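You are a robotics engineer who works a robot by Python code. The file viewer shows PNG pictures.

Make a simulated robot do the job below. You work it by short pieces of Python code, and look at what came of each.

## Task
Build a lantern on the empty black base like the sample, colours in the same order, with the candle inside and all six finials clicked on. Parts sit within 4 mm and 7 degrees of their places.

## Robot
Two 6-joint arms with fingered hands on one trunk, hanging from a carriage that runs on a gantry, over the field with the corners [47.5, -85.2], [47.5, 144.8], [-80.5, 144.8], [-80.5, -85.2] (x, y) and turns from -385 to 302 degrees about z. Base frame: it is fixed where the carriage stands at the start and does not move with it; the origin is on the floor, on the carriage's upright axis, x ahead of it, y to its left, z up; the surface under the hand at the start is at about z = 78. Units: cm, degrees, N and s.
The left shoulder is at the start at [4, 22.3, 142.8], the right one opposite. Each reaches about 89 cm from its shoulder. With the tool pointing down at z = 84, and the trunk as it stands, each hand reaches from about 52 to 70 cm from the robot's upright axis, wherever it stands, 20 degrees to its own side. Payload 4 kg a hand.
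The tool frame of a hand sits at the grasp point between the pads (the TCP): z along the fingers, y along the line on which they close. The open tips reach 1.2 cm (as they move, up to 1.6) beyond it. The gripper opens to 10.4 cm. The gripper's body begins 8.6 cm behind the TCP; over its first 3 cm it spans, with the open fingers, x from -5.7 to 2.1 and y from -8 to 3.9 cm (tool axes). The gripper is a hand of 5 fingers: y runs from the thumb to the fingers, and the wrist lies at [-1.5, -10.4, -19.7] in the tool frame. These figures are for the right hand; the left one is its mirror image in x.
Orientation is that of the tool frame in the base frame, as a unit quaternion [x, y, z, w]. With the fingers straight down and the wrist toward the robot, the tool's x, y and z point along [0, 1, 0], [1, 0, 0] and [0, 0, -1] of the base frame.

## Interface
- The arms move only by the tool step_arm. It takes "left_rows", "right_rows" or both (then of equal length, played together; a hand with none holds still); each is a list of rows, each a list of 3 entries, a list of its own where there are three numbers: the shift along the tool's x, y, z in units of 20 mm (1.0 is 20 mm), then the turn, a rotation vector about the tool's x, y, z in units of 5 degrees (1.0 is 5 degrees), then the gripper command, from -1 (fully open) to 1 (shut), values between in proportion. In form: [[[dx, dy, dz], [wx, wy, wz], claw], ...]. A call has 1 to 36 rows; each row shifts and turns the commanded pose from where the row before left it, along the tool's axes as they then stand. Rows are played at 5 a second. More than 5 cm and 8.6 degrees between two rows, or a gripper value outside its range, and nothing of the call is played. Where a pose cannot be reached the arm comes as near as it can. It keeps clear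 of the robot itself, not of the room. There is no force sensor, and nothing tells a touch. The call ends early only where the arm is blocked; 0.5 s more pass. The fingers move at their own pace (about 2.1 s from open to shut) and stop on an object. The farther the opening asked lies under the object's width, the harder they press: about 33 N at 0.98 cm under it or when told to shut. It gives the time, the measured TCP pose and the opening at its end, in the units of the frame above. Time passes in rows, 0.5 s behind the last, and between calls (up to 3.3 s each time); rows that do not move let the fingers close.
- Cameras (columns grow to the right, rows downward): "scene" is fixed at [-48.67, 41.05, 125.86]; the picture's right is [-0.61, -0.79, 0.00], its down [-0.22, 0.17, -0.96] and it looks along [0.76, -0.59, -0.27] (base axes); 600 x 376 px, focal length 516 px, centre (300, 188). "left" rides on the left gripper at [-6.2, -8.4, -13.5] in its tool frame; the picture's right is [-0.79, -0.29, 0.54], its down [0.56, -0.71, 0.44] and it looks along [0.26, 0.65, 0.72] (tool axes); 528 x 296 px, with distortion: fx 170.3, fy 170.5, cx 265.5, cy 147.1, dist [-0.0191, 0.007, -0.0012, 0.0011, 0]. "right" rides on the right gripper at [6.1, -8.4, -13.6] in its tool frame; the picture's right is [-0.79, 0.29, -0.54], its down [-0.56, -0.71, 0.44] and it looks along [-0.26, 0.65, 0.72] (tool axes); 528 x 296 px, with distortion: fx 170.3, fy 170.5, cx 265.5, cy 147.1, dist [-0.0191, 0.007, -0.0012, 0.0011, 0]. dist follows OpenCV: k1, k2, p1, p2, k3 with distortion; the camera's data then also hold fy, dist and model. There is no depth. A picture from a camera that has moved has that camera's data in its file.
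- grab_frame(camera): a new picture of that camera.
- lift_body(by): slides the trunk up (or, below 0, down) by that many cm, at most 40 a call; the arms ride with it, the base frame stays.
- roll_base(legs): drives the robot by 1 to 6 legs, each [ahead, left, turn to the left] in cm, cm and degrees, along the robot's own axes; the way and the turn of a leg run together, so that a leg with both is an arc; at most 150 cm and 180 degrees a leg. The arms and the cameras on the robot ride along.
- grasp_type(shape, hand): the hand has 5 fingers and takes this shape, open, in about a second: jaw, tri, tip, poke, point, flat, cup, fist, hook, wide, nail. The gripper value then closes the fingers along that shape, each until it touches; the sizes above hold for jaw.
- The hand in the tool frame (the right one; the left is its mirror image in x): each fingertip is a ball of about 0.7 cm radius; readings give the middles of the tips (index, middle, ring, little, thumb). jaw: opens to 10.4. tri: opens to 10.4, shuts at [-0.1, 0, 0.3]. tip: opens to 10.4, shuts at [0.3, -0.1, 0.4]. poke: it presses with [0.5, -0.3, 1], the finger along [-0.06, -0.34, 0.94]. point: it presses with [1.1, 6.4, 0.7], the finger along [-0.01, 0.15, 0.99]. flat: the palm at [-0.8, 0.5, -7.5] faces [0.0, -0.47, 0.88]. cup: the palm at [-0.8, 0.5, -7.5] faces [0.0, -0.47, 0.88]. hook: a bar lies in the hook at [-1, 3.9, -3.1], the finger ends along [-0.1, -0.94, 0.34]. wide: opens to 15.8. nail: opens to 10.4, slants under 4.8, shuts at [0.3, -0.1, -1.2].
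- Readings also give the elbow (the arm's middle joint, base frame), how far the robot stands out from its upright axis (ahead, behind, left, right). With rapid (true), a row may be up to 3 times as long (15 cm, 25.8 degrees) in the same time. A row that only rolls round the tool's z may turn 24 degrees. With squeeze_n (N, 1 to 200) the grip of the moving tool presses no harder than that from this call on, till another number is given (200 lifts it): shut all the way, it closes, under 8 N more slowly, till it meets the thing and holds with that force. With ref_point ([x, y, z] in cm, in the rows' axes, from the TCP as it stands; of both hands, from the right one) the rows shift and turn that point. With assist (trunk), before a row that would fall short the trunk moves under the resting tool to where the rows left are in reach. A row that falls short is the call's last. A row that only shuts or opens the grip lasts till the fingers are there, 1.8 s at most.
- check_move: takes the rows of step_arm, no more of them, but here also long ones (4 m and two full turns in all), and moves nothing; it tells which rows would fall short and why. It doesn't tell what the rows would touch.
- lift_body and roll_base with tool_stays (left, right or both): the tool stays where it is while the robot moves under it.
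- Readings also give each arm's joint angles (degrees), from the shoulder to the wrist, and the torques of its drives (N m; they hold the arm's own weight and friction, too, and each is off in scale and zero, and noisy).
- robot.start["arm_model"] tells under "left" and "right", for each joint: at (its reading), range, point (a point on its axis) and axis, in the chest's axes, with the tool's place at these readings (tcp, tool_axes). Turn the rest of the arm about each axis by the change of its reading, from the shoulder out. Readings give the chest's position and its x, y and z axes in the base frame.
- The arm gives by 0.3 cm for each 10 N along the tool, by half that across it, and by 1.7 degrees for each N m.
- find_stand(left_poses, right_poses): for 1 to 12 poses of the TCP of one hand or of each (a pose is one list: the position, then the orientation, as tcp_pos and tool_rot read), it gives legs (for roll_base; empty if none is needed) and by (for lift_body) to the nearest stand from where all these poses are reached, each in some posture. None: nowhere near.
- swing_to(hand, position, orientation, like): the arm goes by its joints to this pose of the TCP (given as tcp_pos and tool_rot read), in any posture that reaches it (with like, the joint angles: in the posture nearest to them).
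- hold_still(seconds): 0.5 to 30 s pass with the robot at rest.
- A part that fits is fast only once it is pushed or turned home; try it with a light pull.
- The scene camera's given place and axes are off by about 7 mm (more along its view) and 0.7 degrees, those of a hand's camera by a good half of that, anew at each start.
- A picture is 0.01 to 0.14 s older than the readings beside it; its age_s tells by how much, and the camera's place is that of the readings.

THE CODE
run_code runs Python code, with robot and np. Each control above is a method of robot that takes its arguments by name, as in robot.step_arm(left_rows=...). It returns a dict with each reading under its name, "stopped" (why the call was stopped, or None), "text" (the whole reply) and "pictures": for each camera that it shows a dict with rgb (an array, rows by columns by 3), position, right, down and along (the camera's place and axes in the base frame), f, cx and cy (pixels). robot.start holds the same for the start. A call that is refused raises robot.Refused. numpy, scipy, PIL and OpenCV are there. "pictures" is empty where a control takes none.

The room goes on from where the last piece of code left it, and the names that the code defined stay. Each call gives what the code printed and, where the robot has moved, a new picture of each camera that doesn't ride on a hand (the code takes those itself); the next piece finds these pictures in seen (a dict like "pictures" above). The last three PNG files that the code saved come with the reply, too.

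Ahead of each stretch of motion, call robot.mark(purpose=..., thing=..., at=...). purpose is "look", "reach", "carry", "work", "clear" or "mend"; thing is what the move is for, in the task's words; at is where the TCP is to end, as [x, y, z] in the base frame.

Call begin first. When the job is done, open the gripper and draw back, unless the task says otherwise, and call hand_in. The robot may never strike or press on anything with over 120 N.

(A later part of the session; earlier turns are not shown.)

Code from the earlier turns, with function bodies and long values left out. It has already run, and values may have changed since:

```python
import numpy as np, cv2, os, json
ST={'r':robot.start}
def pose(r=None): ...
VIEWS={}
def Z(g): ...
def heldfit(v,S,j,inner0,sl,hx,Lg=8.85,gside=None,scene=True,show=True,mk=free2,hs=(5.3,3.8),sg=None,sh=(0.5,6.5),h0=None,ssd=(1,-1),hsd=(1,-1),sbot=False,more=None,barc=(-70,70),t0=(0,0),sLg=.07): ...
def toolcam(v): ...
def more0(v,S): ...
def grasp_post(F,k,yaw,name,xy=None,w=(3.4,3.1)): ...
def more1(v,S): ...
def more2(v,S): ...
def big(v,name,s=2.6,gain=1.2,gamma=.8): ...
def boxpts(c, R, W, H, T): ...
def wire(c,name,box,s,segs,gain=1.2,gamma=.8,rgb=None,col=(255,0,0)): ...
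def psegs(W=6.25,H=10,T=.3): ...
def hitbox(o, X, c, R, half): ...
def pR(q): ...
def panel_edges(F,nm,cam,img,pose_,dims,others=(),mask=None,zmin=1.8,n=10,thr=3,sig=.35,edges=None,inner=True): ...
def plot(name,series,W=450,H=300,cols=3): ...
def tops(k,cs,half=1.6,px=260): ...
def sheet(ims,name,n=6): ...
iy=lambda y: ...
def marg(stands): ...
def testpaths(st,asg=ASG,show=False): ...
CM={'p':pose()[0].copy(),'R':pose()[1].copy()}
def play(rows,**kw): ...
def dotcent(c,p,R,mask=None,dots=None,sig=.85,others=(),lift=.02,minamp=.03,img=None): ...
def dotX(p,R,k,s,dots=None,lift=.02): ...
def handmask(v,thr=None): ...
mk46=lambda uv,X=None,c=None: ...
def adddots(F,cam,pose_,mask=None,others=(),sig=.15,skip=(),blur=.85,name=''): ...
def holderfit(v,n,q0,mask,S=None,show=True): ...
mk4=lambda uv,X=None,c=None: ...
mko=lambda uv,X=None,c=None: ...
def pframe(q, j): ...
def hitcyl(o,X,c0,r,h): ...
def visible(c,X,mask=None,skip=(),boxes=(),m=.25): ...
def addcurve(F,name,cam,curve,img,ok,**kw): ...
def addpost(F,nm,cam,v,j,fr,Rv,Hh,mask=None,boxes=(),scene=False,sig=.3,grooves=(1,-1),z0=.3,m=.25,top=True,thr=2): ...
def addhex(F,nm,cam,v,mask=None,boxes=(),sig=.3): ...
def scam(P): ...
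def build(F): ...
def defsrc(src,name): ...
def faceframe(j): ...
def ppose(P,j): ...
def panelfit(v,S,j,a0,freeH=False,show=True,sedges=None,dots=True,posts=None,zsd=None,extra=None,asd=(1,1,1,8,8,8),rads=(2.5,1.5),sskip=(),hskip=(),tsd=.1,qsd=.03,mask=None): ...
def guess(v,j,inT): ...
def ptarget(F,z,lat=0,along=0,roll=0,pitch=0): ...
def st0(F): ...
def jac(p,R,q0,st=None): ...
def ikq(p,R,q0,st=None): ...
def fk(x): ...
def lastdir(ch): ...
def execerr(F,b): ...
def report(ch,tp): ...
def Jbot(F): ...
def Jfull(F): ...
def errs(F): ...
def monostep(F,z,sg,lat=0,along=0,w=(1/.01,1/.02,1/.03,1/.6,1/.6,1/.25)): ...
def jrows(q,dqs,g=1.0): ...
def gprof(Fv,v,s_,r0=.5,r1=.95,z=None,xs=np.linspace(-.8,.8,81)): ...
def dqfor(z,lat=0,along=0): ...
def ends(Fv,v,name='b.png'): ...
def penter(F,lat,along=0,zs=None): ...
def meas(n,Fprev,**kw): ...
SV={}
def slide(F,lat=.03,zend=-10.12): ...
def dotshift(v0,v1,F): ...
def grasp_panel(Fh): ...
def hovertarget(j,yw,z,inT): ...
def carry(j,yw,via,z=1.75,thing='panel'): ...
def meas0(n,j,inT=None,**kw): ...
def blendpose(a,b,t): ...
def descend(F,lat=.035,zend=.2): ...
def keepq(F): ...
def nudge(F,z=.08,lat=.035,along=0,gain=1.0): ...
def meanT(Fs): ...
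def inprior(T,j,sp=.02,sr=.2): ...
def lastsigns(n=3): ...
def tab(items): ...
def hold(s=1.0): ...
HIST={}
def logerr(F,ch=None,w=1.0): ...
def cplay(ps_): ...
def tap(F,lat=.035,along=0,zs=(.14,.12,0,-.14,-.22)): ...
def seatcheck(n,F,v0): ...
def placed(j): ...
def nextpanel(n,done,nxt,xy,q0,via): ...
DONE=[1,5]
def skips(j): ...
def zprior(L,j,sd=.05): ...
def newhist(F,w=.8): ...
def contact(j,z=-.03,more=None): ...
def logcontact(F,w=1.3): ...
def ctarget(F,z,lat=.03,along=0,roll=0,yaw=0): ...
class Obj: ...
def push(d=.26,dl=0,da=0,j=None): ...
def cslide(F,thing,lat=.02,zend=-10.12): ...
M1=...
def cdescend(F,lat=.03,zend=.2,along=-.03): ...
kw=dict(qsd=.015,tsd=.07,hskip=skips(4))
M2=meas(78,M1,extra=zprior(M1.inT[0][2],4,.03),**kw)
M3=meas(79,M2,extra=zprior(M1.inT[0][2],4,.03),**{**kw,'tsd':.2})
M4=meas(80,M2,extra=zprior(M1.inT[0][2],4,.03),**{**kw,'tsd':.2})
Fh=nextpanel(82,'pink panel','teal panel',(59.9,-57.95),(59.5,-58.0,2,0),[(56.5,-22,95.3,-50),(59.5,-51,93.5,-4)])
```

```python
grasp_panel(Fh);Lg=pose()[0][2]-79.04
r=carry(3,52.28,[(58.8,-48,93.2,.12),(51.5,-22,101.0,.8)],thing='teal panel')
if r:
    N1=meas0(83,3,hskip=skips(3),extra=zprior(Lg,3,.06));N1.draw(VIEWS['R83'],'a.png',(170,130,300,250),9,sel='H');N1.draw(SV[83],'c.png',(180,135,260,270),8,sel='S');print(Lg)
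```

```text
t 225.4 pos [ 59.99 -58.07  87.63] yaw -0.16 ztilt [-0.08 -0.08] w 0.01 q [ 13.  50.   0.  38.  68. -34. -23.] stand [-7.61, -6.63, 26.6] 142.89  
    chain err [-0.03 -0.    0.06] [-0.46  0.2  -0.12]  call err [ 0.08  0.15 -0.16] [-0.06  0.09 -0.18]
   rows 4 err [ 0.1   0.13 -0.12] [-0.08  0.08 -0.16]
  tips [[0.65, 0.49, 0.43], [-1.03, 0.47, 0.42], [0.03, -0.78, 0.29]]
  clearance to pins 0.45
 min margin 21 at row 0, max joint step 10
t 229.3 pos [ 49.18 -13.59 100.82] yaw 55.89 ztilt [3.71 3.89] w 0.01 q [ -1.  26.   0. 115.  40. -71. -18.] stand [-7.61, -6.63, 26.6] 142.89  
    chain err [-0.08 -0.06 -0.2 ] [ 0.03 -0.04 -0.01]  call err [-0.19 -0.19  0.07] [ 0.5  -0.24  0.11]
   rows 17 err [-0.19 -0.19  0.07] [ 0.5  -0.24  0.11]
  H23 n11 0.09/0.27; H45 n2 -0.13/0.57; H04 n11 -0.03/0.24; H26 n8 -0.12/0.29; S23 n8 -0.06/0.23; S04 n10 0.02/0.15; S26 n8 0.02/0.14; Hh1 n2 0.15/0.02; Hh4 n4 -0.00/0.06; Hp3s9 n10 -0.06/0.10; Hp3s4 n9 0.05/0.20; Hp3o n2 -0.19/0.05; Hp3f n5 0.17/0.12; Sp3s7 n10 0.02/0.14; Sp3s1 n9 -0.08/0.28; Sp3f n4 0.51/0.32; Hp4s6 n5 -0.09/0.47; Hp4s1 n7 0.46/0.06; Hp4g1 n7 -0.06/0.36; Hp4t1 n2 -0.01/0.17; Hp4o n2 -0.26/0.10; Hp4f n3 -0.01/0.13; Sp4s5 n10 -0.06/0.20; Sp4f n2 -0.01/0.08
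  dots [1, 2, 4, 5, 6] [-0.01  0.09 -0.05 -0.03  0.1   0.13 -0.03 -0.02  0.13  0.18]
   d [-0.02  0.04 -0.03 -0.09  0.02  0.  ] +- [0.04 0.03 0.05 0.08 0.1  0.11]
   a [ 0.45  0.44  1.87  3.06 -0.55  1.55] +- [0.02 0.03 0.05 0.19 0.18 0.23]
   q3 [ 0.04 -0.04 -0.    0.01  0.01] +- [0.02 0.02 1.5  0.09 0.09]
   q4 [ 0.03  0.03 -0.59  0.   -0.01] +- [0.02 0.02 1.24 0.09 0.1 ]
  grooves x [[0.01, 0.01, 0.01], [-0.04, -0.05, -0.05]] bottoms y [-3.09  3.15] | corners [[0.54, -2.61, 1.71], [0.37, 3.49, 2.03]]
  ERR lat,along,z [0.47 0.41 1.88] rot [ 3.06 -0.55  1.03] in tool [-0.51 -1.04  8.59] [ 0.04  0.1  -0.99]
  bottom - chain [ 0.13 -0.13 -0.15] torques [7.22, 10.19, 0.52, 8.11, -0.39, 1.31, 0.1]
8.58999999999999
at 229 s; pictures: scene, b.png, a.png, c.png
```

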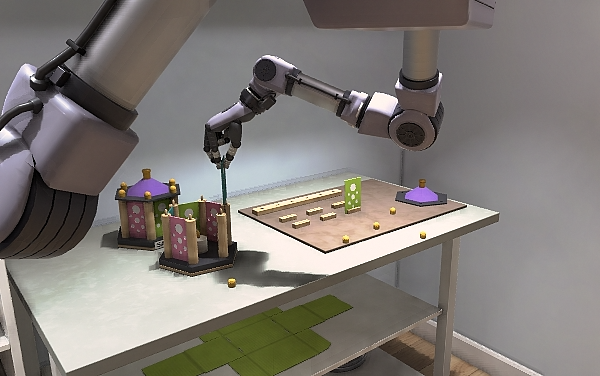

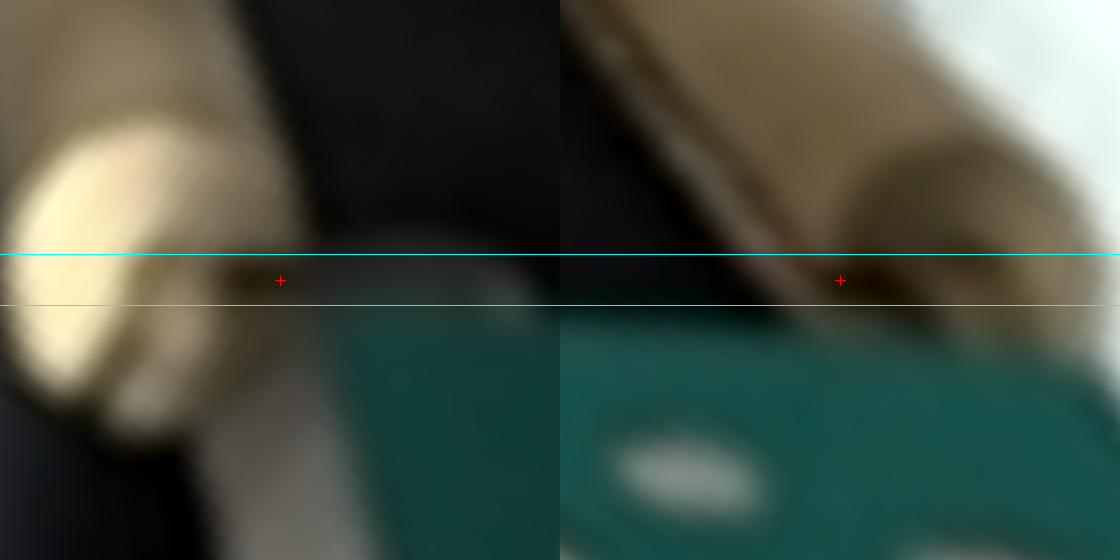

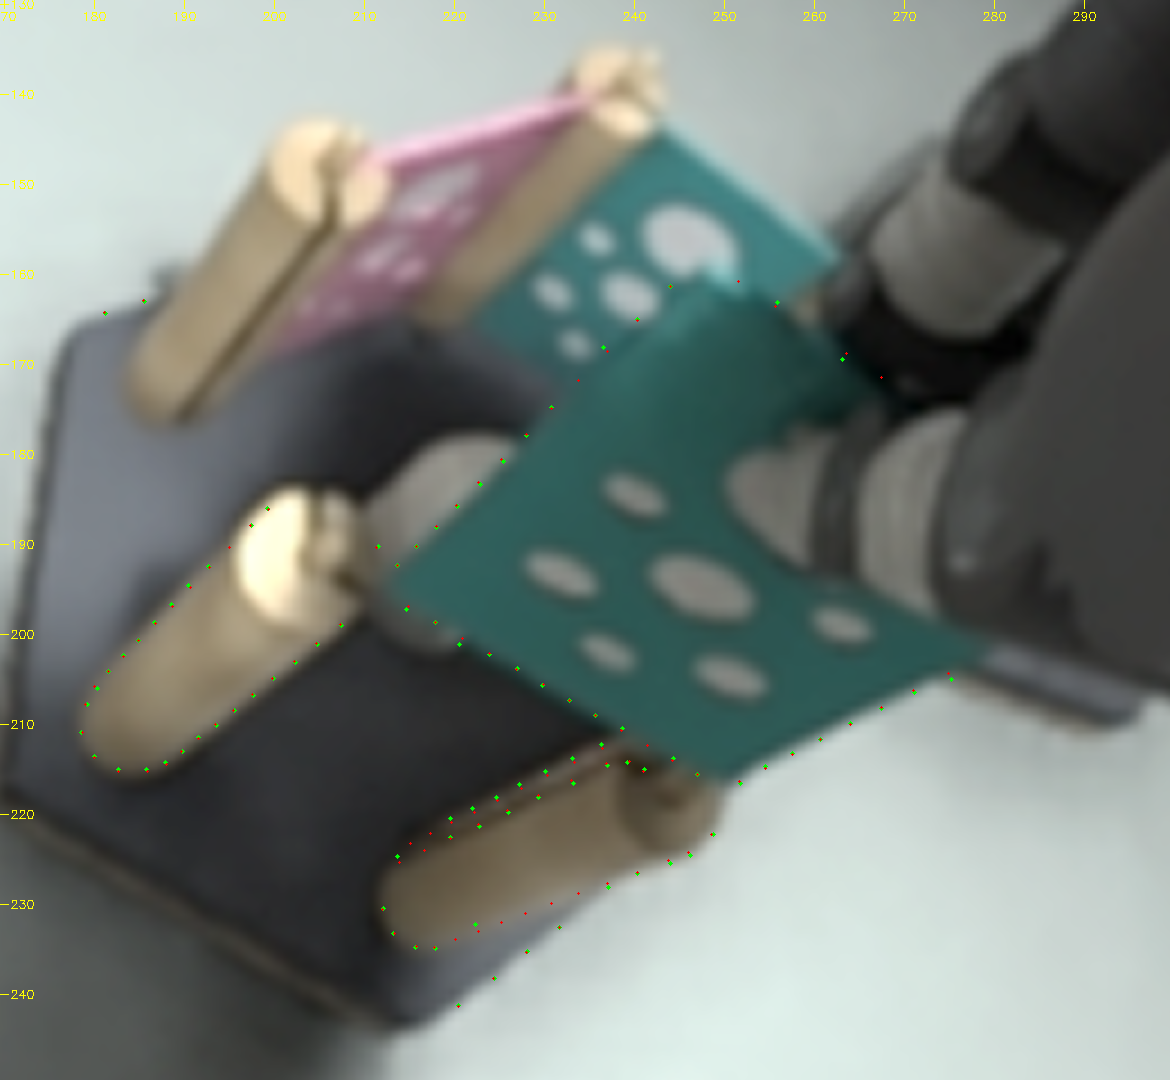

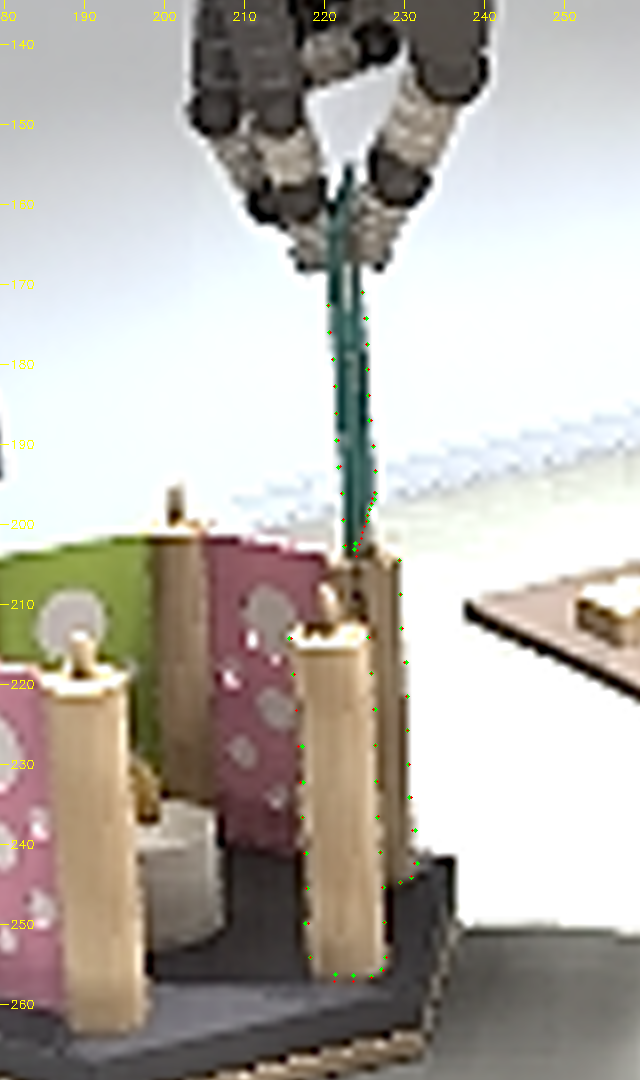

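```python
sk=skips(3)+('Hp4s1',)
N1=panelfit(VIEWS['R83'],SV[83],3,N1.v['a'],rads=(1.5,),hskip=sk,extra=zprior(Lg,3,.06),show=False)
newhist(N1,1.0);a=ctarget(N1,1.62,-.03,0);c0=(CM['p'].copy(),CM['R'].copy())
cplay([blendpose(c0,a,t) for t in (.2,.55,.85,1,1)])
N2=meas(84,N1,hskip=sk,extra=zprior(Lg,3,.05),show=True);print(dotshift(VIEWS['R83'],VIEWS['R84'],N1));logerr(N2,w=1.5)
N2.draw(VIEWS['R84'],'a.png',(170,130,300,250),9,sel='H')
```

```text
grooves x [[0.01, 0.01, 0.01], [-0.04, -0.05, -0.06]] bottoms y [-3.09  3.17] | corners [[0.53, -2.61, 1.7], [0.36, 3.48, 2.03]]
  ERR lat,along,z [0.47 0.4  1.88] rot [ 3.1  -0.47  1.  ] in tool [-0.51 -1.04  8.6 ] [ 0.04  0.1  -0.99]
  hist [array([ 0.18, -0.02, -0.1 ]), array([ 0.13, -0.14, -0.15])]
t 230.5 pos [ 49.45 -13.05 100.56] yaw 54.69 ztilt [1.55 5.99] w 0.01 q [ -0.  26.   0. 114.  42. -70. -16.] stand [-7.61, -6.63, 26.6] 142.89  
    chain err [-0.08  0.12 -0.19] [-0.12  0.16 -0.06]  call err [0.   0.18 0.  ] [-0.16  0.2  -0.05]
  H23 n11 0.02/0.13; H45 n1 -0.21/0.00; H04 n10 0.03/0.46; H26 n5 -0.33/0.49; S23 n8 0.20/0.34; S04 n10 0.01/0.23; S26 n8 -0.05/0.16; Hh1 n2 0.04/0.04; Hh4 n4 0.13/0.04; Hp3s9 n10 -0.03/0.15; Hp3s4 n9 0.07/0.16; Hp3t-1 n2 -0.06/0.08; Hp3f n5 0.15/0.06; Sp3s7 n10 0.04/0.15; Sp3s1 n9 -0.04/0.26; Sp3f n4 0.39/0.18; Hp4s7 n9 -0.27/0.21; Hp4g1 n8 0.27/0.39; Hp4t1 n2 0.10/0.07; Hp4o n2 0.03/0.07; Hp4f n3 0.14/0.07; Sp4s5 n10 0.06/0.19; Sp4f n2 0.08/0.01
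  dots [1, 2, 3, 4, 5, 6] [ 0.01  0.27  0.11  0.08  0.03  0.07  0.1   0.06 -0.13 -0.04 -0.13  0.03]
   d [-0.02 -0.05 -0.01 -0.06  0.01  0.01] +- [0.03 0.03 0.05 0.08 0.1  0.11]
   a [ 0.01 -0.19  1.6  -1.16 -0.76  1.1 ] +- [0.02 0.03 0.05 0.23 0.17 0.24]
   q3 [ 0.03 -0.04 -0.2  -0.   -0.03] +- [0.02 0.02 1.36 0.09 0.09]
   q4 [ 0.04 -0.01 -2.2  -0.   -0.02] +- [0.02 0.02 1.25 0.09 0.1 ]
  grooves x [[0.02, 0.02, 0.02], [-0.03, -0.04, -0.06]] bottoms y [-3.1   3.18] | corners [[0.07, -3.25, 1.66], [-0.05, 2.86, 1.53]]
  ERR lat,along,z [ 0.02 -0.23  1.61] rot [-1.16 -0.76  0.46] in tool [-0.42 -1.14  8.56] [ 0.02  0.11 -0.99]
  bottom - chain [ 0.11 -0.21 -0.17] torques [7.53, 10.51, 0.64, 8.01, -0.39, 1.07, 0.06]
{1: [-0.12, 0.15], 2: [-0.14, 0.15], 4: [-0.33, 0.38], 5: [-0.23, 0.32], 6: [-0.12, 0.53]}
at 231 s; pictures: scene, b.png, a.png
```

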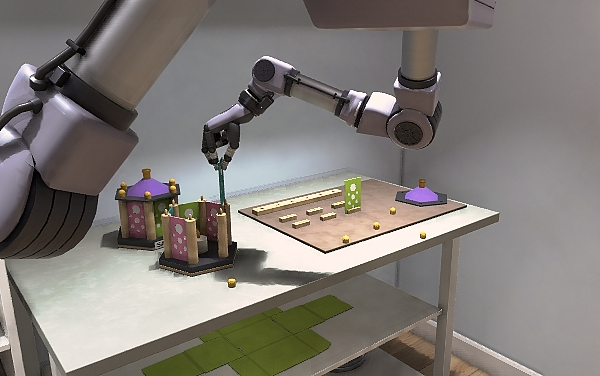

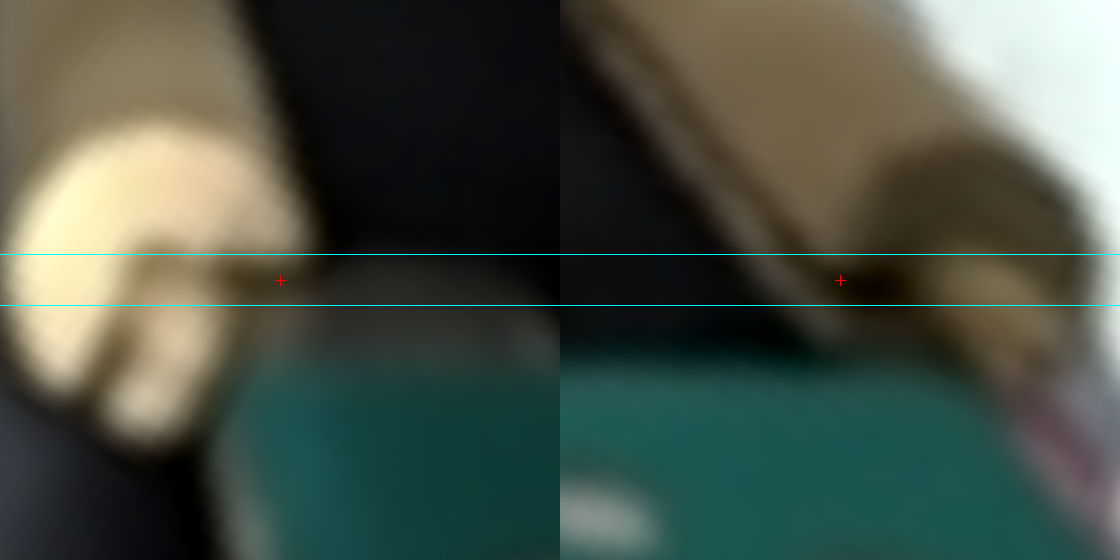

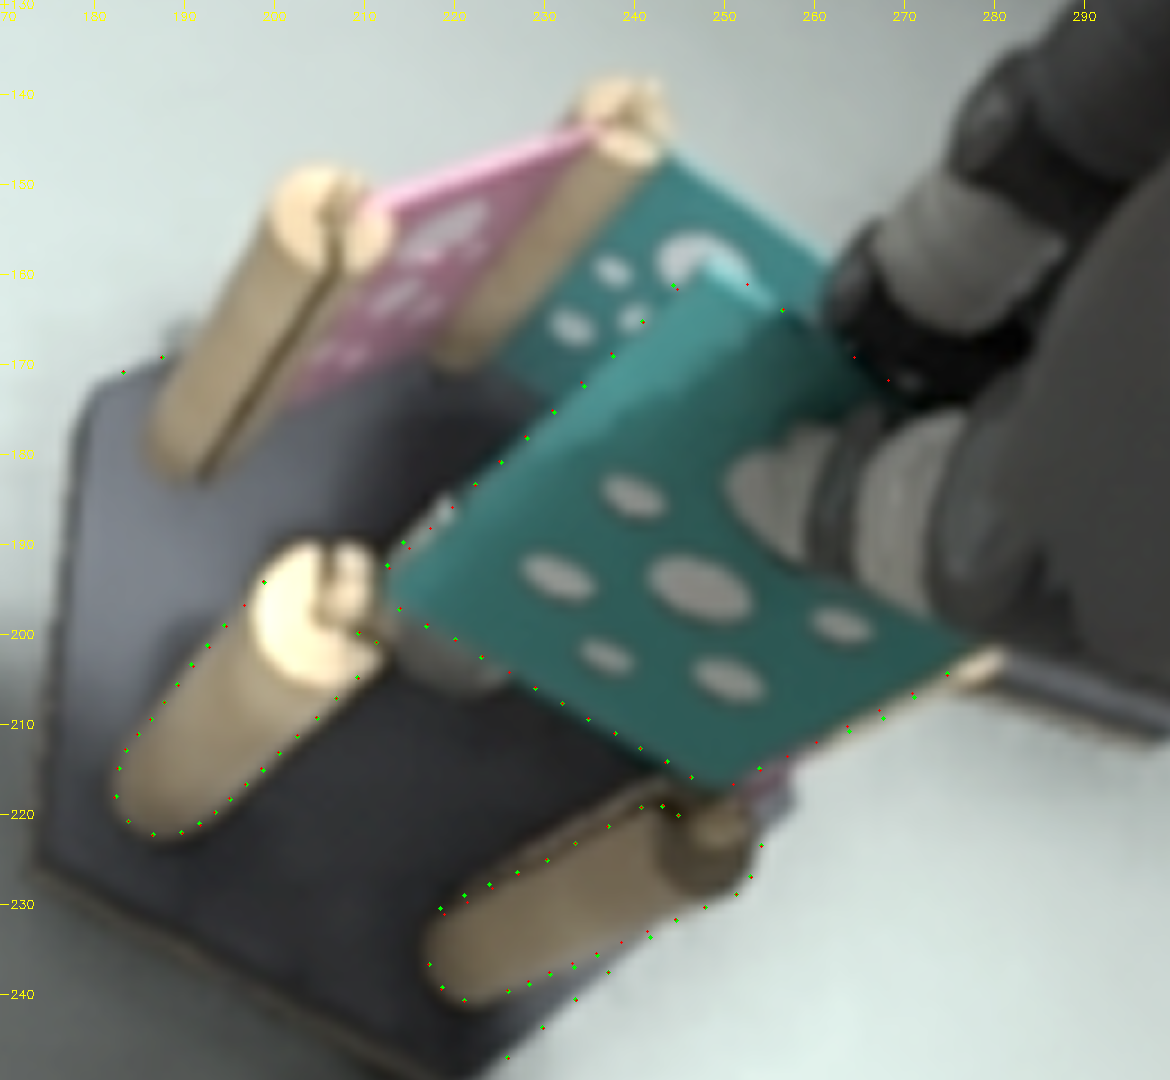

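```python
hold(1.0)
N3=meas(85,N2,hskip=sk+('H45','H26'),extra=zprior(8.58,3,.03));print(dotshift(VIEWS['R84'],VIEWS['R85'],N2),np.array(ST['r']['right_fingertips'])[[0,1,4]].tolist())
```

```text
t 231.5 pos [ 49.45 -13.06 100.57] yaw 54.80 ztilt [1.54 5.99] w 0.01 q [ -0.  26.   0. 114.  42. -70. -16.] stand [-7.61, -6.63, 26.6] 142.89  
   joints changed [-0.1  0.   0.1 -0.1  0.  -0.1]
  grooves x [[0.02, 0.02, 0.02], [-0.03, -0.04, -0.05]] bottoms y [-3.1   3.17] | corners [[0.07, -3.22, 1.63], [-0.05, 2.89, 1.53]]
  ERR lat,along,z [ 0.02 -0.2   1.6 ] rot [-0.96 -0.93  0.5 ] in tool [-0.43 -1.14  8.58] [ 0.02  0.12 -0.99]
  bottom - chain [ 0.11 -0.19 -0.17] torques [7.19, 9.17, 0.42, 8.53, -0.47, 1.18, 0.05]
{1: [-0.03, 0.02], 2: [0.02, 0.01], 3: [0.03, -0.0], 4: [-0.0, 0.01], 5: [0.0, 0.03], 6: [0.0, -0.02]} [[0.58, 0.48, 0.49], [-0.96, 0.37, 0.43], [0.0, -0.73, 0.26]]
at 232 s; pictures: scene, b.png
```

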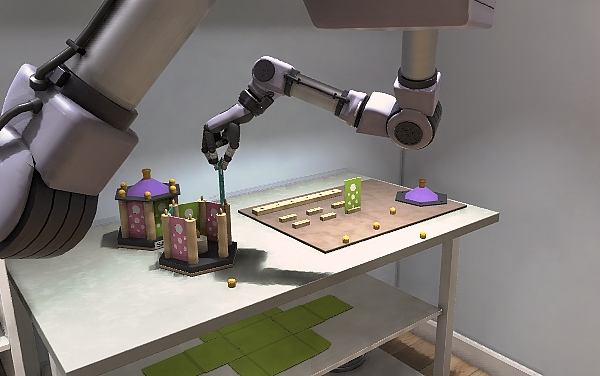

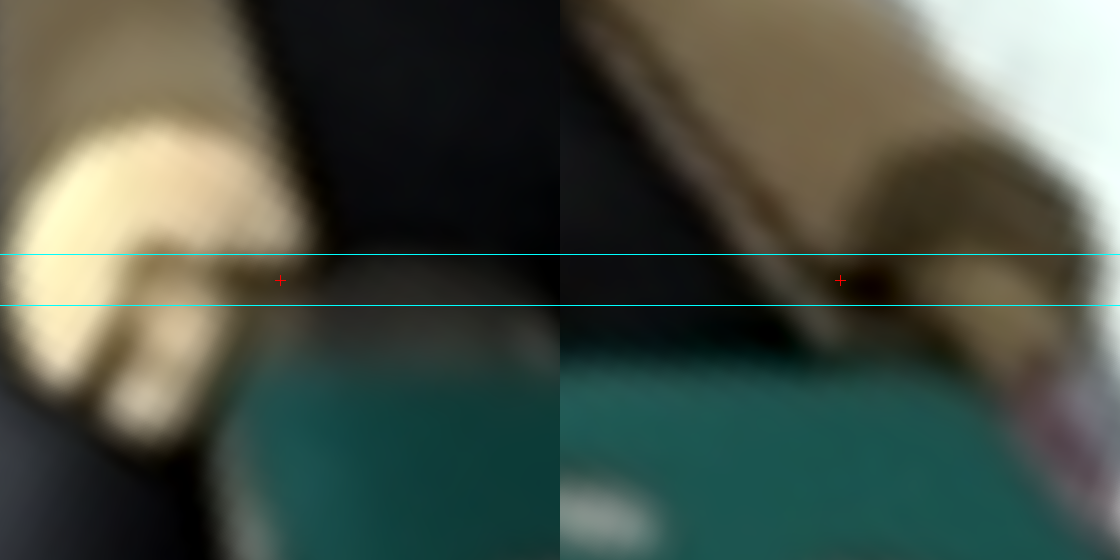

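```python
keepq(N3);cdescend(N3,lat=-.025,along=.02,zend=.22)
kw=dict(qsd=.015,tsd=.07,hskip=sk+('H45',))
N4=meas(86,N3,extra=zprior(8.58,3,.03),show=True,**kw);print(dotshift(VIEWS['R85'],VIEWS['R86'],N3));logerr(N4,w=2)
N4.draw(VIEWS['R86'],'a.png',(170,130,300,250),9,sel='H')
```

```text
t 233.3 pos [ 49.4  -13.3   99.22] yaw 54.29 ztilt [2.54 6.03] w 0.01 q [ -1.  26.   0. 112.  41. -67. -18.] stand [-7.61, -6.63, 26.6] 142.89  
    chain err [-0.1  -0.08 -0.13] [-0.18  0.47 -0.07]  call err [-0.02 -0.18  0.06] [-0.06  0.32 -0.12]
  H23 n11 0.12/0.37; H04 n10 -0.21/0.34; H26 n6 -0.36/0.14; S23 n6 -0.02/0.17; S04 n9 -0.02/0.17; S26 n7 0.04/0.13; Hh1 n2 -0.04/0.04; Hh4 n4 -0.00/0.05; Hp3s9 n10 -0.08/0.11; Hp3s4 n9 0.09/0.17; Hp3f n5 0.23/0.12; Sp3s7 n10 -0.01/0.17; Sp3s1 n9 -0.06/0.25; Sp3f n3 0.42/0.28; Hp4s7 n5 -0.14/0.17; Hp4g1 n7 0.05/0.23; Hp4o n2 0.04/0.10; Hp4f n3 0.11/0.12; Sp4s5 n10 0.04/0.19; Sp4f n2 0.02/0.01
  dots [1, 2, 4, 5, 6] [ 0.12  0.31  0.16  0.09  0.21  0.16 -0.05  0.13  0.07  0.17]
   d [-0.05  0.07 -0.04 -0.03  0.06  0.04] +- [0.03 0.02 0.05 0.08 0.1  0.11]
   a [ 0.    0.03  0.18 -0.15 -0.09  1.11] +- [0.02 0.03 0.05 0.23 0.21 0.26]
   q3 [ 0.03 -0.04 -0.21  0.01 -0.03] +- [0.01 0.01 1.5  0.07 0.07]
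   q4 [ 0.04 -0.01 -2.28  0.01 -0.02] +- [0.01 0.01 1.3  0.07 0.07]
  grooves x [[0.02, 0.02, 0.02], [-0.03, -0.04, -0.06]] bottoms y [-3.1   3.18] | corners [[0.06, -3.02, 0.19], [-0.06, 3.09, 0.17]]
  ERR lat,along,z [ 0.01 -0.01  0.19] rot [-0.15 -0.09  0.51] in tool [-0.44 -1.13  8.57] [ 0.02  0.11 -0.99]
  bottom - chain [ 0.18 -0.16 -0.17] torques [7.39, 8.89, 0.65, 8.19, -0.44, 1.27, 0.04]
{1: [-0.01, -0.12], 2: [-0.12, 0.02], 4: [-0.05, -0.02], 5: [0.08, -0.32], 6: [-0.16, -0.19]}
at 233 s; pictures: scene, b.png, a.png
```

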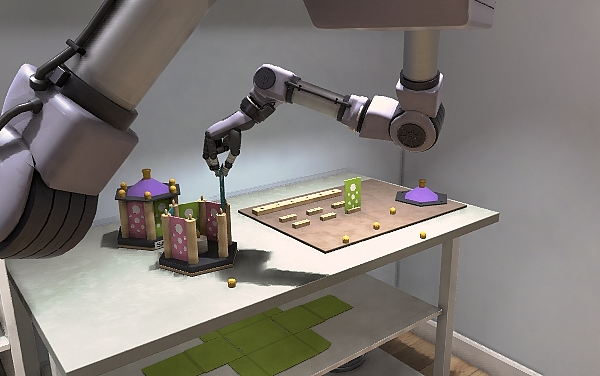

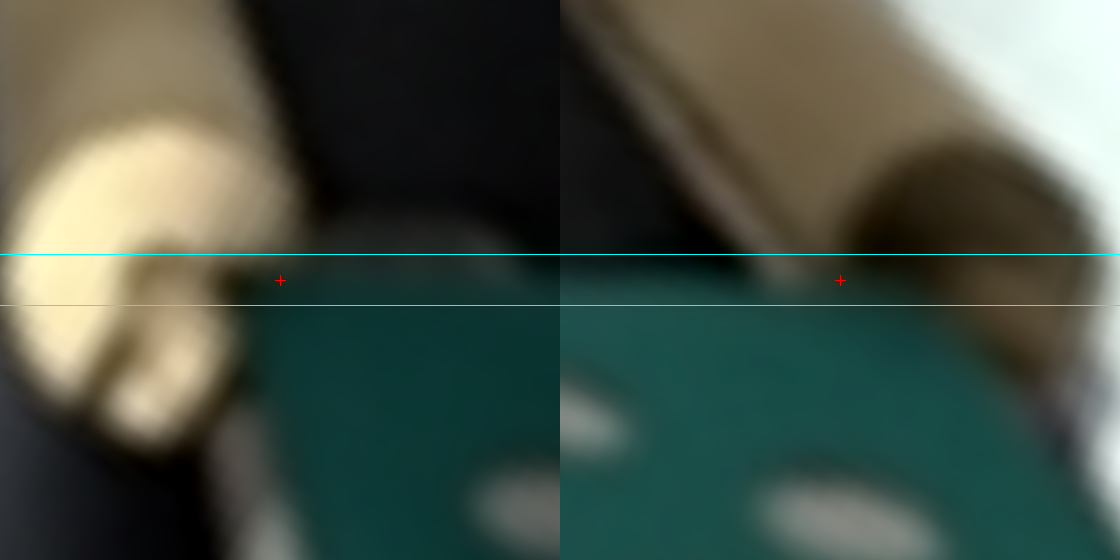

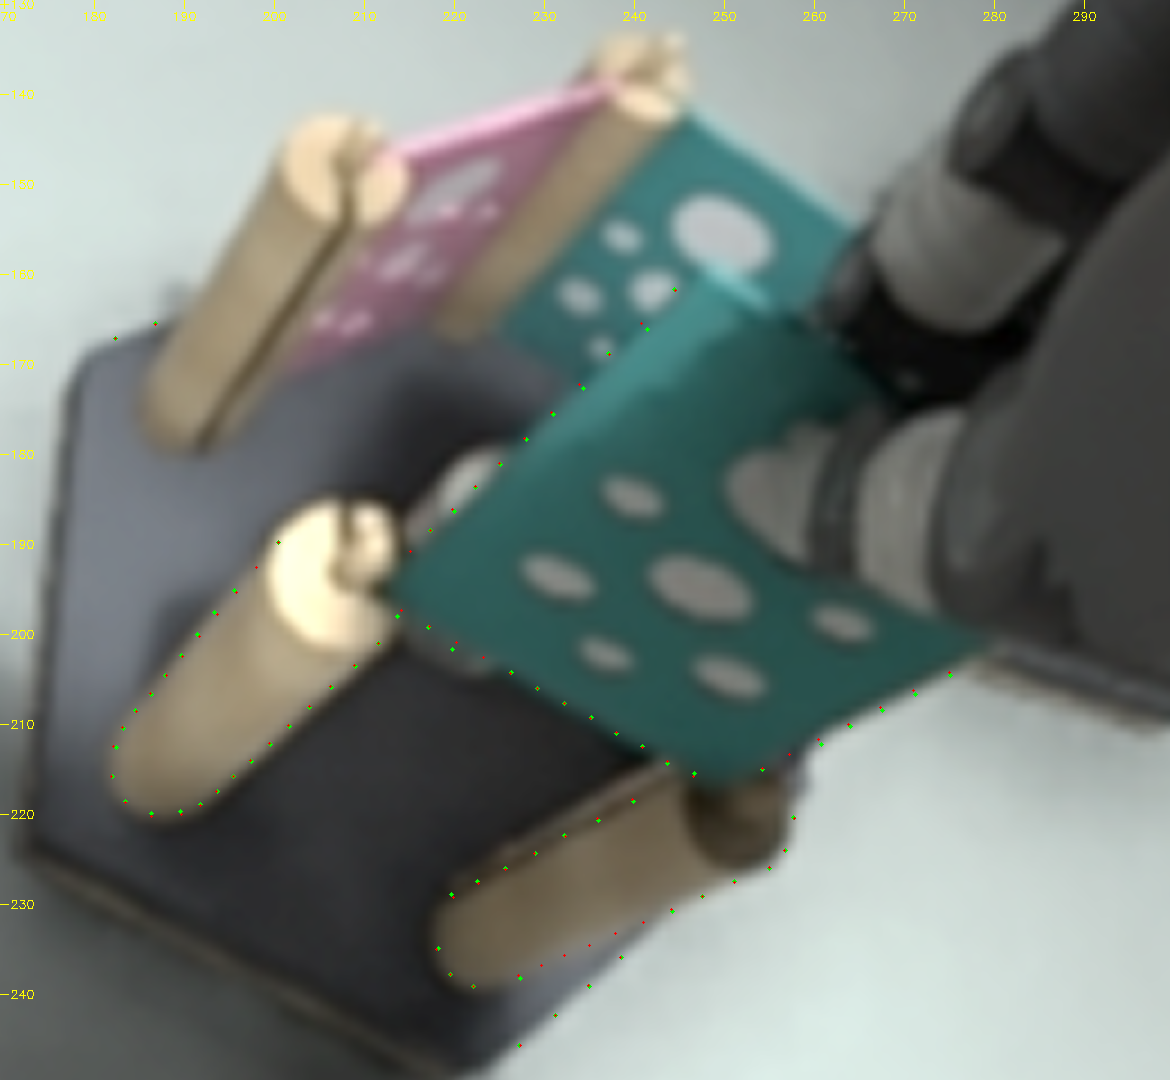

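```python
HIST[3][0][2][:]=(1.0,.2,1.0)
tap(N4,lat=-.015,zs=(.16,.07,-.06,-.15))
N5=meas(87,N4,extra=zprior(8.58,3,.03),**{**kw,'tsd':.2});print(dotshift(VIEWS['R86'],VIEWS['R87'],N4))
```

```text
t 234.3 pos [ 49.37 -13.24  98.91] yaw 53.93 ztilt [3.11 5.85] w 0.01 q [ -2.  25.   0. 112.  40. -67. -18.] stand [-7.61, -6.63, 26.6] 142.89  
    chain err [-0.15 -0.01 -0.08] [-0.31 -0.1   0.09]  call err [-0.04  0.07  0.05] [-0.13 -0.57  0.16]
  grooves x [[0.02, 0.02, 0.02], [-0.02, -0.03, -0.04]] bottoms y [-3.11  3.18] | corners [[0.03, -2.96, -0.21], [-0.05, 3.15, -0.16]]
  ERR lat,along,z [-0.    0.05 -0.17] rot [ 0.45 -0.11  0.19] in tool [-0.44 -1.12  8.59] [ 0.02  0.11 -0.99]
  bottom - chain [ 0.19 -0.11 -0.16] torques [6.84, 8.36, 0.65, 8.17, -0.47, 1.32, 0.0]
{1: [0.02, -0.02], 2: [0.03, -0.01], 4: [-0.03, -0.05], 5: [-0.04, -0.06], 6: [-0.0, -0.04]}
at 234 s; pictures: scene, b.png
```

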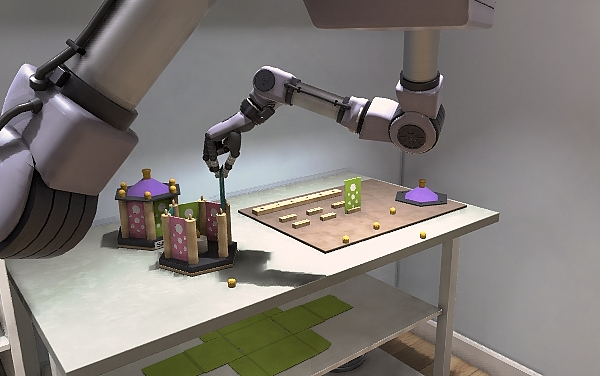

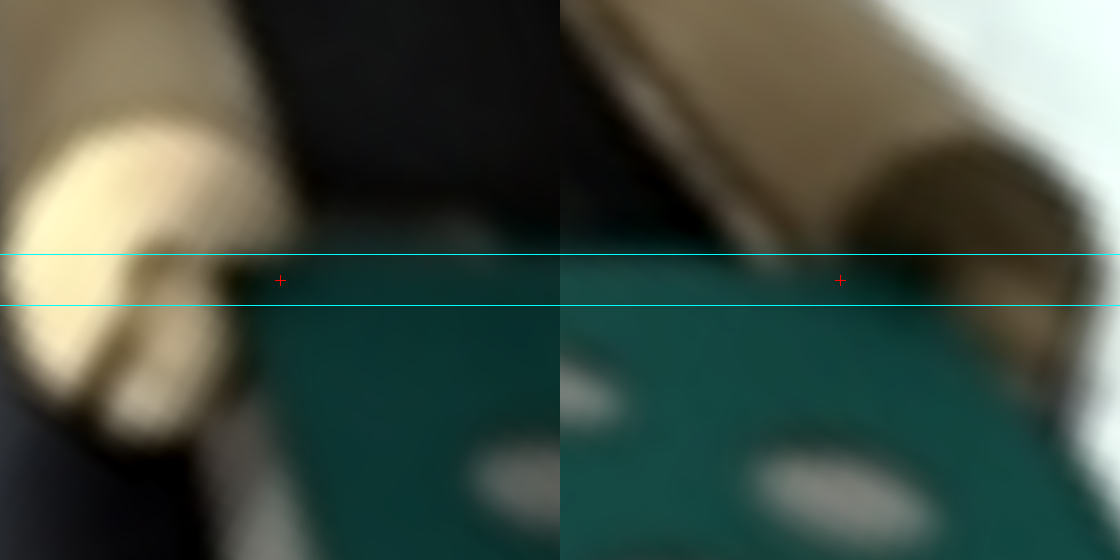

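```python
logerr(N5,w=2);robot.mark(purpose='work',thing='teal panel',at=[49.4,-13.3,89.0])
cplay([ctarget(N5,z,-.01,0) for z in (-.3,-.48,-.58)])
N6=meas(88,N5,extra=zprior(8.58,3,.03),**{**kw,'tsd':.2});ds=dotshift(VIEWS['R87'],VIEWS['R88'],N4);print(ds)
if errs(N6)[2]<-.4 and np.abs(list(ds.values())).max()<.6 and ST['r']['right_joint torques'][3]>7.4:
    cslide(N6,'teal panel',lat=-.01);seatcheck(89,N6,VIEWS['R88'])
```

```text
t 235.2 pos [ 49.38 -13.25  98.53] yaw 53.71 ztilt [2.79 5.95] w 0.01 q [ -2.  25.   0. 111.  40. -67. -18.] stand [-7.61, -6.63, 26.6] 142.89  
    chain err [-0.12  0.01 -0.04] [-0.37  0.16  0.01]  call err [0.02 0.02 0.03] [-0.05  0.26 -0.08]
  grooves x [[0.02, 0.02, 0.02], [-0.03, -0.05, -0.06]] bottoms y [-3.12  3.18] | corners [[0.04, -3.04, -0.49], [-0.04, 3.07, -0.54]]
  ERR lat,along,z [ 0.01 -0.01 -0.5 ] rot [-0.42 -0.27  0.04] in tool [-0.41 -1.14  8.58] [ 0.02  0.12 -0.99]
  bottom - chain [ 0.15 -0.13 -0.08] torques [7.36, 9.78, 0.6, 8.48, -0.36, 1.3, 0.03]
{1: [-0.03, 0.01], 2: [-0.02, 0.01], 4: [-0.01, 0.03], 5: [-0.04, 0.08], 6: [-0.06, 0.02]}
t 237.9 pos [ 49.37 -13.18  89.15] yaw 53.82 ztilt [3.22 5.81] w 0.01 q [ -2.  18.   0.  96.  40. -56. -31.] stand [-7.61, -6.63, 26.6] 142.89  
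    chain err [-0.11  0.05  0.03] [-0.39  0.13  0.06]  call err [0.04 0.1  0.07] [-0.02 -0.03  0.05]
  torques [6.12, 7.33, 0.47, 7.59, -0.42, 0.75, -0.05]
  bottom z by reading 0.14 {1: [-0.33, -0.22], 2: [-0.15, -0.25], 4: [-0.41, -0.27], 5: [-0.34, -0.17], 6: [-0.57, -0.2]}
at 238 s; pictures: scene, b.png, a.png, c.png
```

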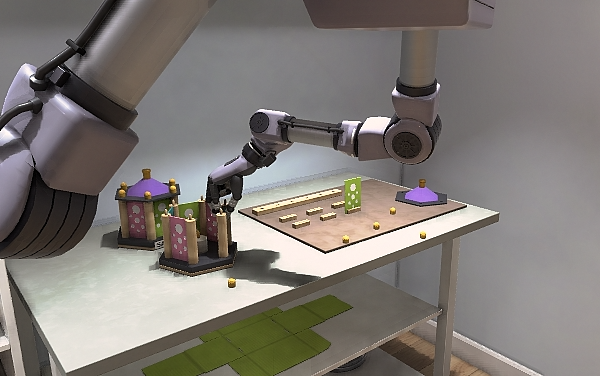

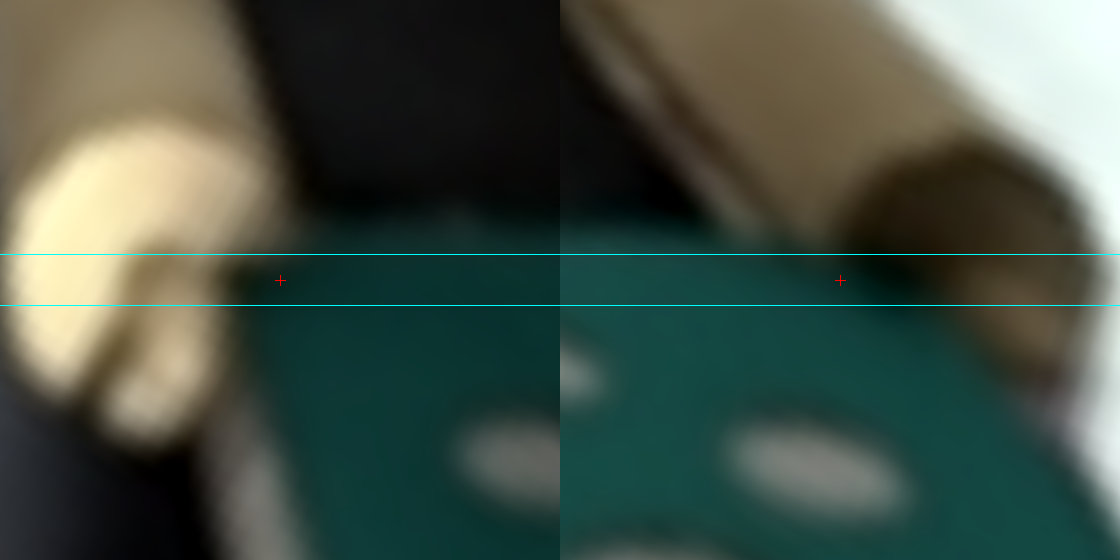

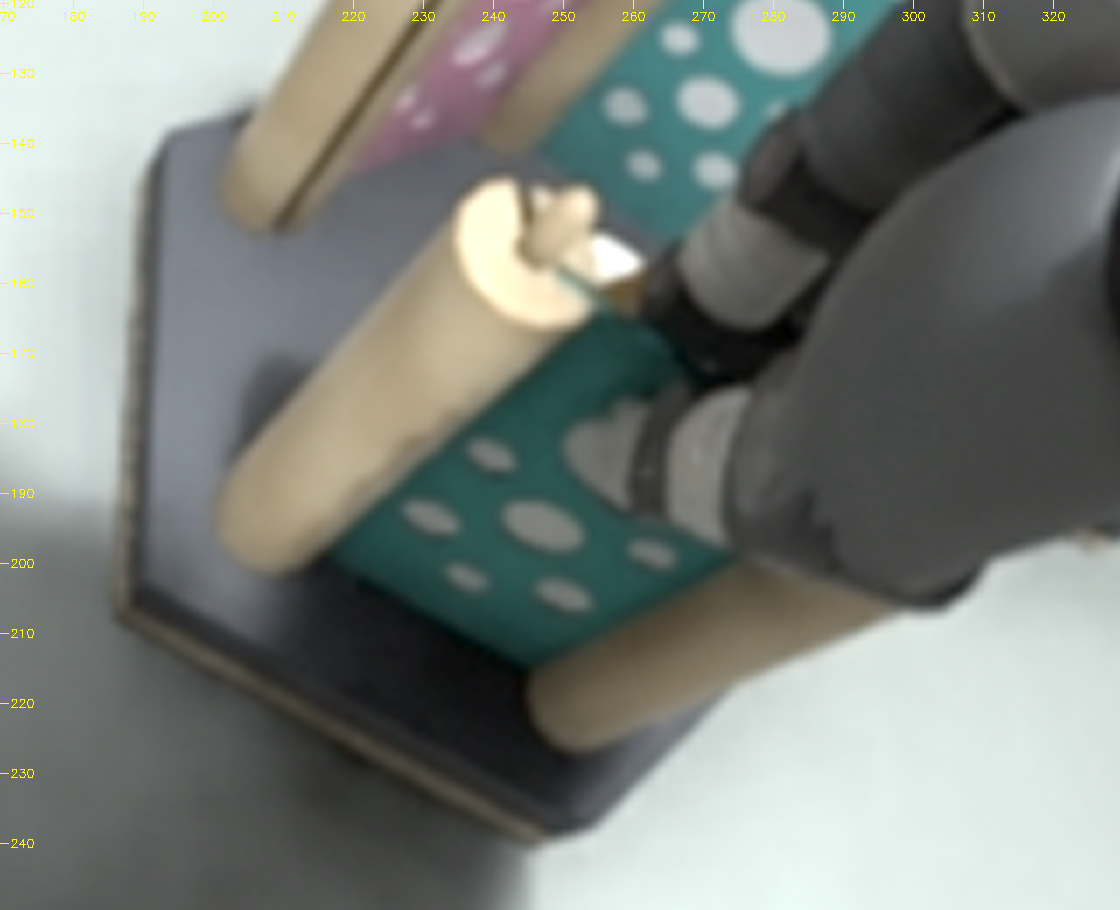

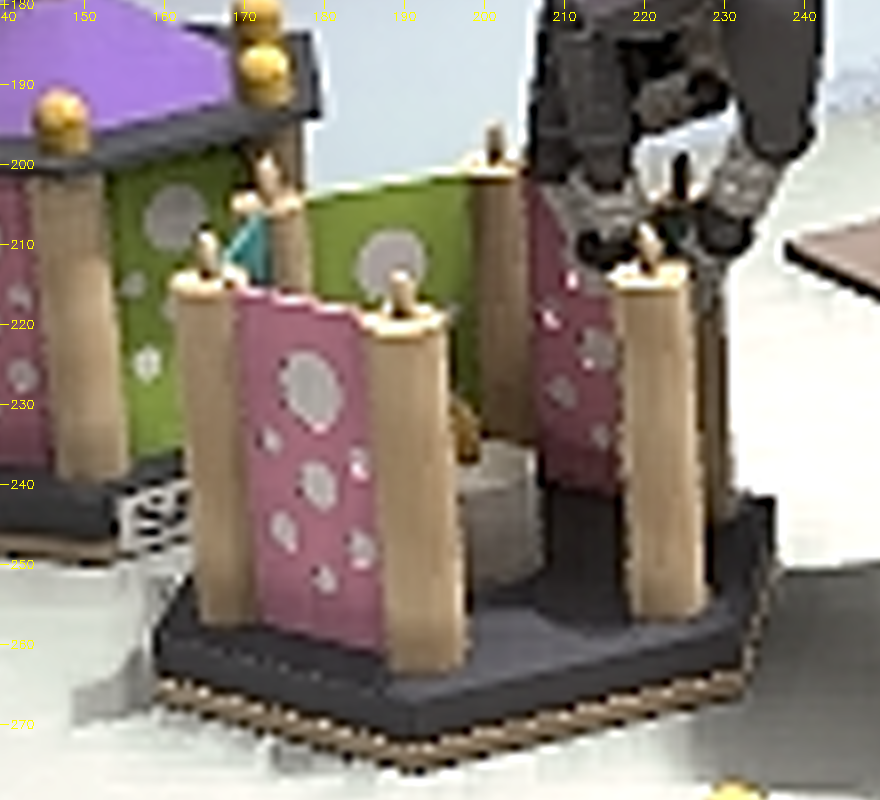

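```python
placed(3);DONE.append(3)
Fh=nextpanel(90,'teal panel','green panel',(53.9,-57.95),(53.55,-58.0,1.6,0),[(50.5,-21,95,44),(53.7,-51,92.6,4)])
```

```text
t 239.4 pos [ 49.31 -13.2   89.01] yaw 53.82 ztilt [3.19 5.7 ] w 2.14 q [ -2.  18.   0.  96.  40. -56. -31.] stand [-7.61, -6.63, 26.6] 142.89  
    chain err [-0.17  0.03 -0.11] [-0.5   0.17  0.06]  call err [-0.06 -0.02 -0.14] [-0.11  0.04 -0.  ]
 min margin 14 at row 16, max joint step 7
t 243.3 pos [ 53.84 -57.9   90.82] yaw 0.16 ztilt [0.4  0.24] w 2.2 q [-24.  62.   0.  70.  61. -21.  15.] stand [-7.61, -6.63, 26.6] 142.89  
    chain err [-0.18  0.1   0.08] [-0.25 -0.24  0.22]  call err [-0.06  0.05 -0.18] [ 0.24 -0.41  0.16]
   rows 17 err [-0.06  0.05 -0.18] [ 0.24 -0.41  0.16]
  q [ 53.514 -58.155   1.978  -0.077] +- [0.04 0.01 0.56 0.36]
  z [79.099] +- [0.03]
  e04 n2 -0.26/0.04; e26 n10 -0.06/0.31
  dots 4 grip point [ 53.8  -58.16  87.39] - tcp [-0.03 -0.19 -3.38]
at 243 s; pictures: scene, a.png, c.png
```

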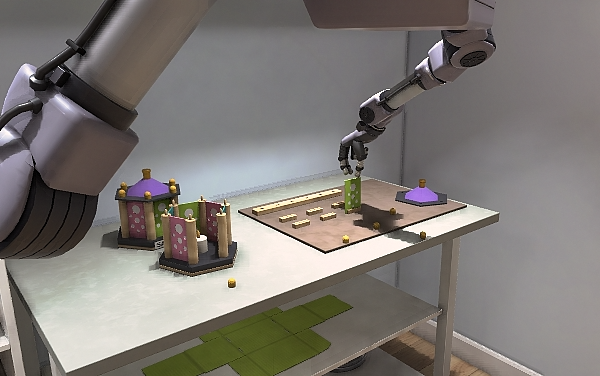

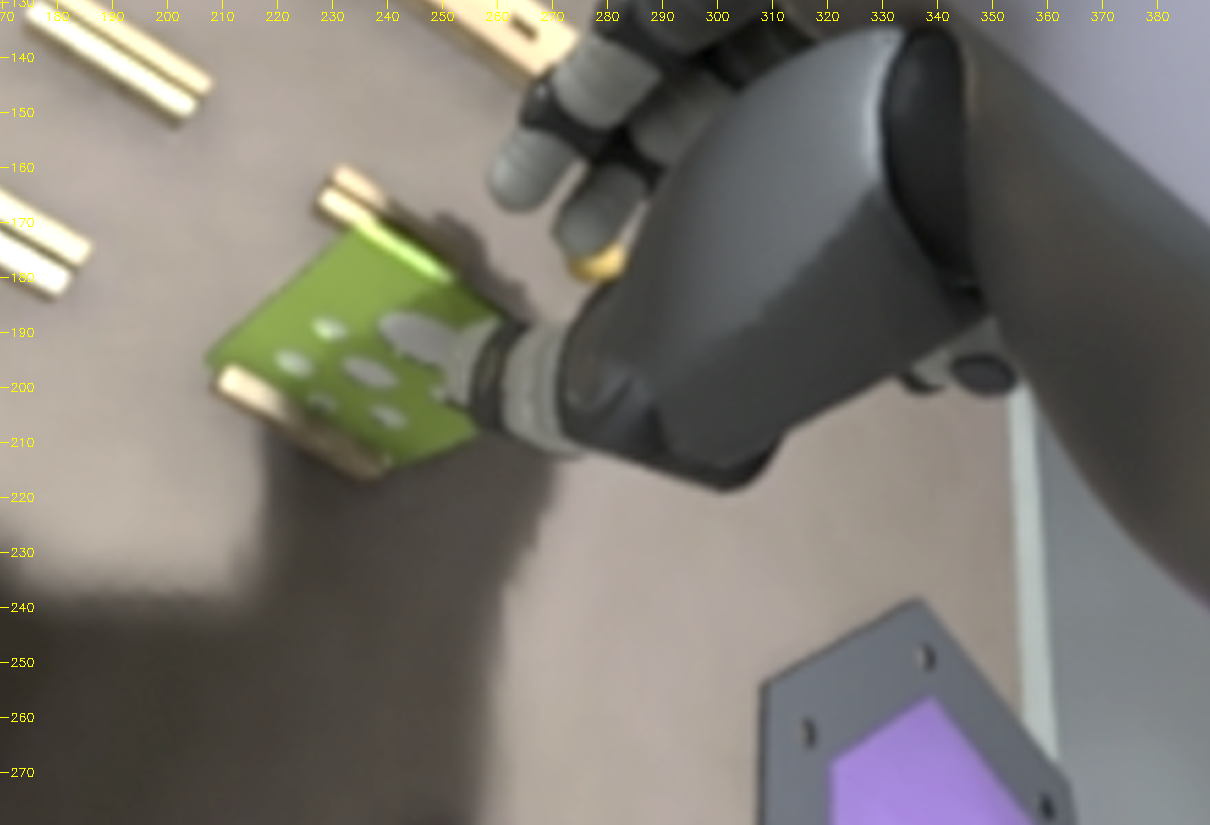

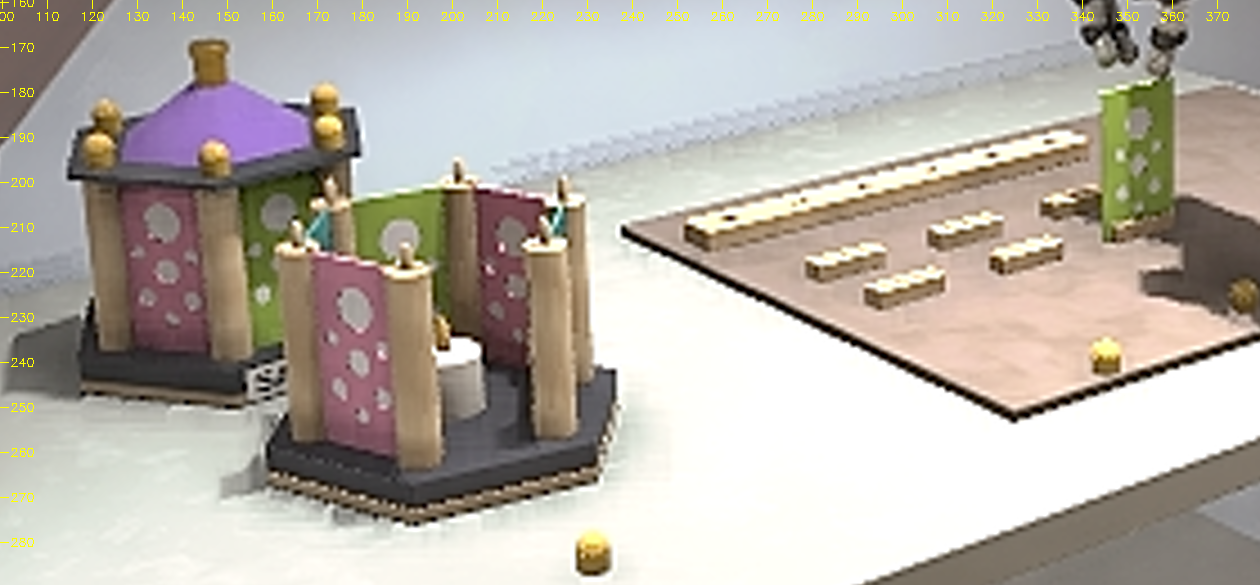

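```python
grasp_panel(Fh);Lg=pose()[0][2]-79.05
r=carry(2,-7.72,[(53.3,-48,92.6,.1),(48.3,-20,101.2,.8)],thing='green panel')
if r:
    O1=meas0(91,2,hskip=skips(2),extra=zprior(Lg,2,.06));O1.draw(VIEWS['R91'],'a.png',(170,130,300,250),9,sel='H');O1.draw(SV[91],'c.png',(165,145,245,275),8,sel='S');print(Lg)
```

```text
t 245.6 pos [ 54.01 -58.21  87.75] yaw 0.08 ztilt [ 0.   -0.16] w 0.12 q [-15.  56.   0.  63.  64. -24.   3.] stand [-7.61, -6.63, 26.6] 142.89  
    chain err [-0.05 -0.03  0.04] [-0.38 -0.19  0.24]  call err [ 0.12 -0.12 -0.05] [-0.13  0.04  0.02]
   rows 4 err [ 0.13 -0.05  0.  ] [-0.16  0.    0.08]
  tips [[0.61, 0.47, 0.29], [-1.04, 0.53, 0.33], [0.02, -0.81, 0.18]]
  clearance to pins 0.45
 min margin 7 at row 18, max joint step 14
NOT MOVED right hand would fall short: row 16, 17, 18 (row 16: the arm would meet the robot's body; short by 0.6 cm and 0.0 degrees; no clear posture reaches the last pose from here; it does with the tool turned by [1.0, 15.0, 0.0] degrees about the base axes; with assist the robot looks for a place from which the rows are in reach)
right fingertips at the last pose, as now bent (base frame): [[47.9, -7.3, 100.7], [47.8, -8.9, 100.6], [46.0, -10.2, 106.7], [45.5, -11.8, 107.3], [46.6, -7.8, 100.7]]
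at 246 s; pictures: scene
```

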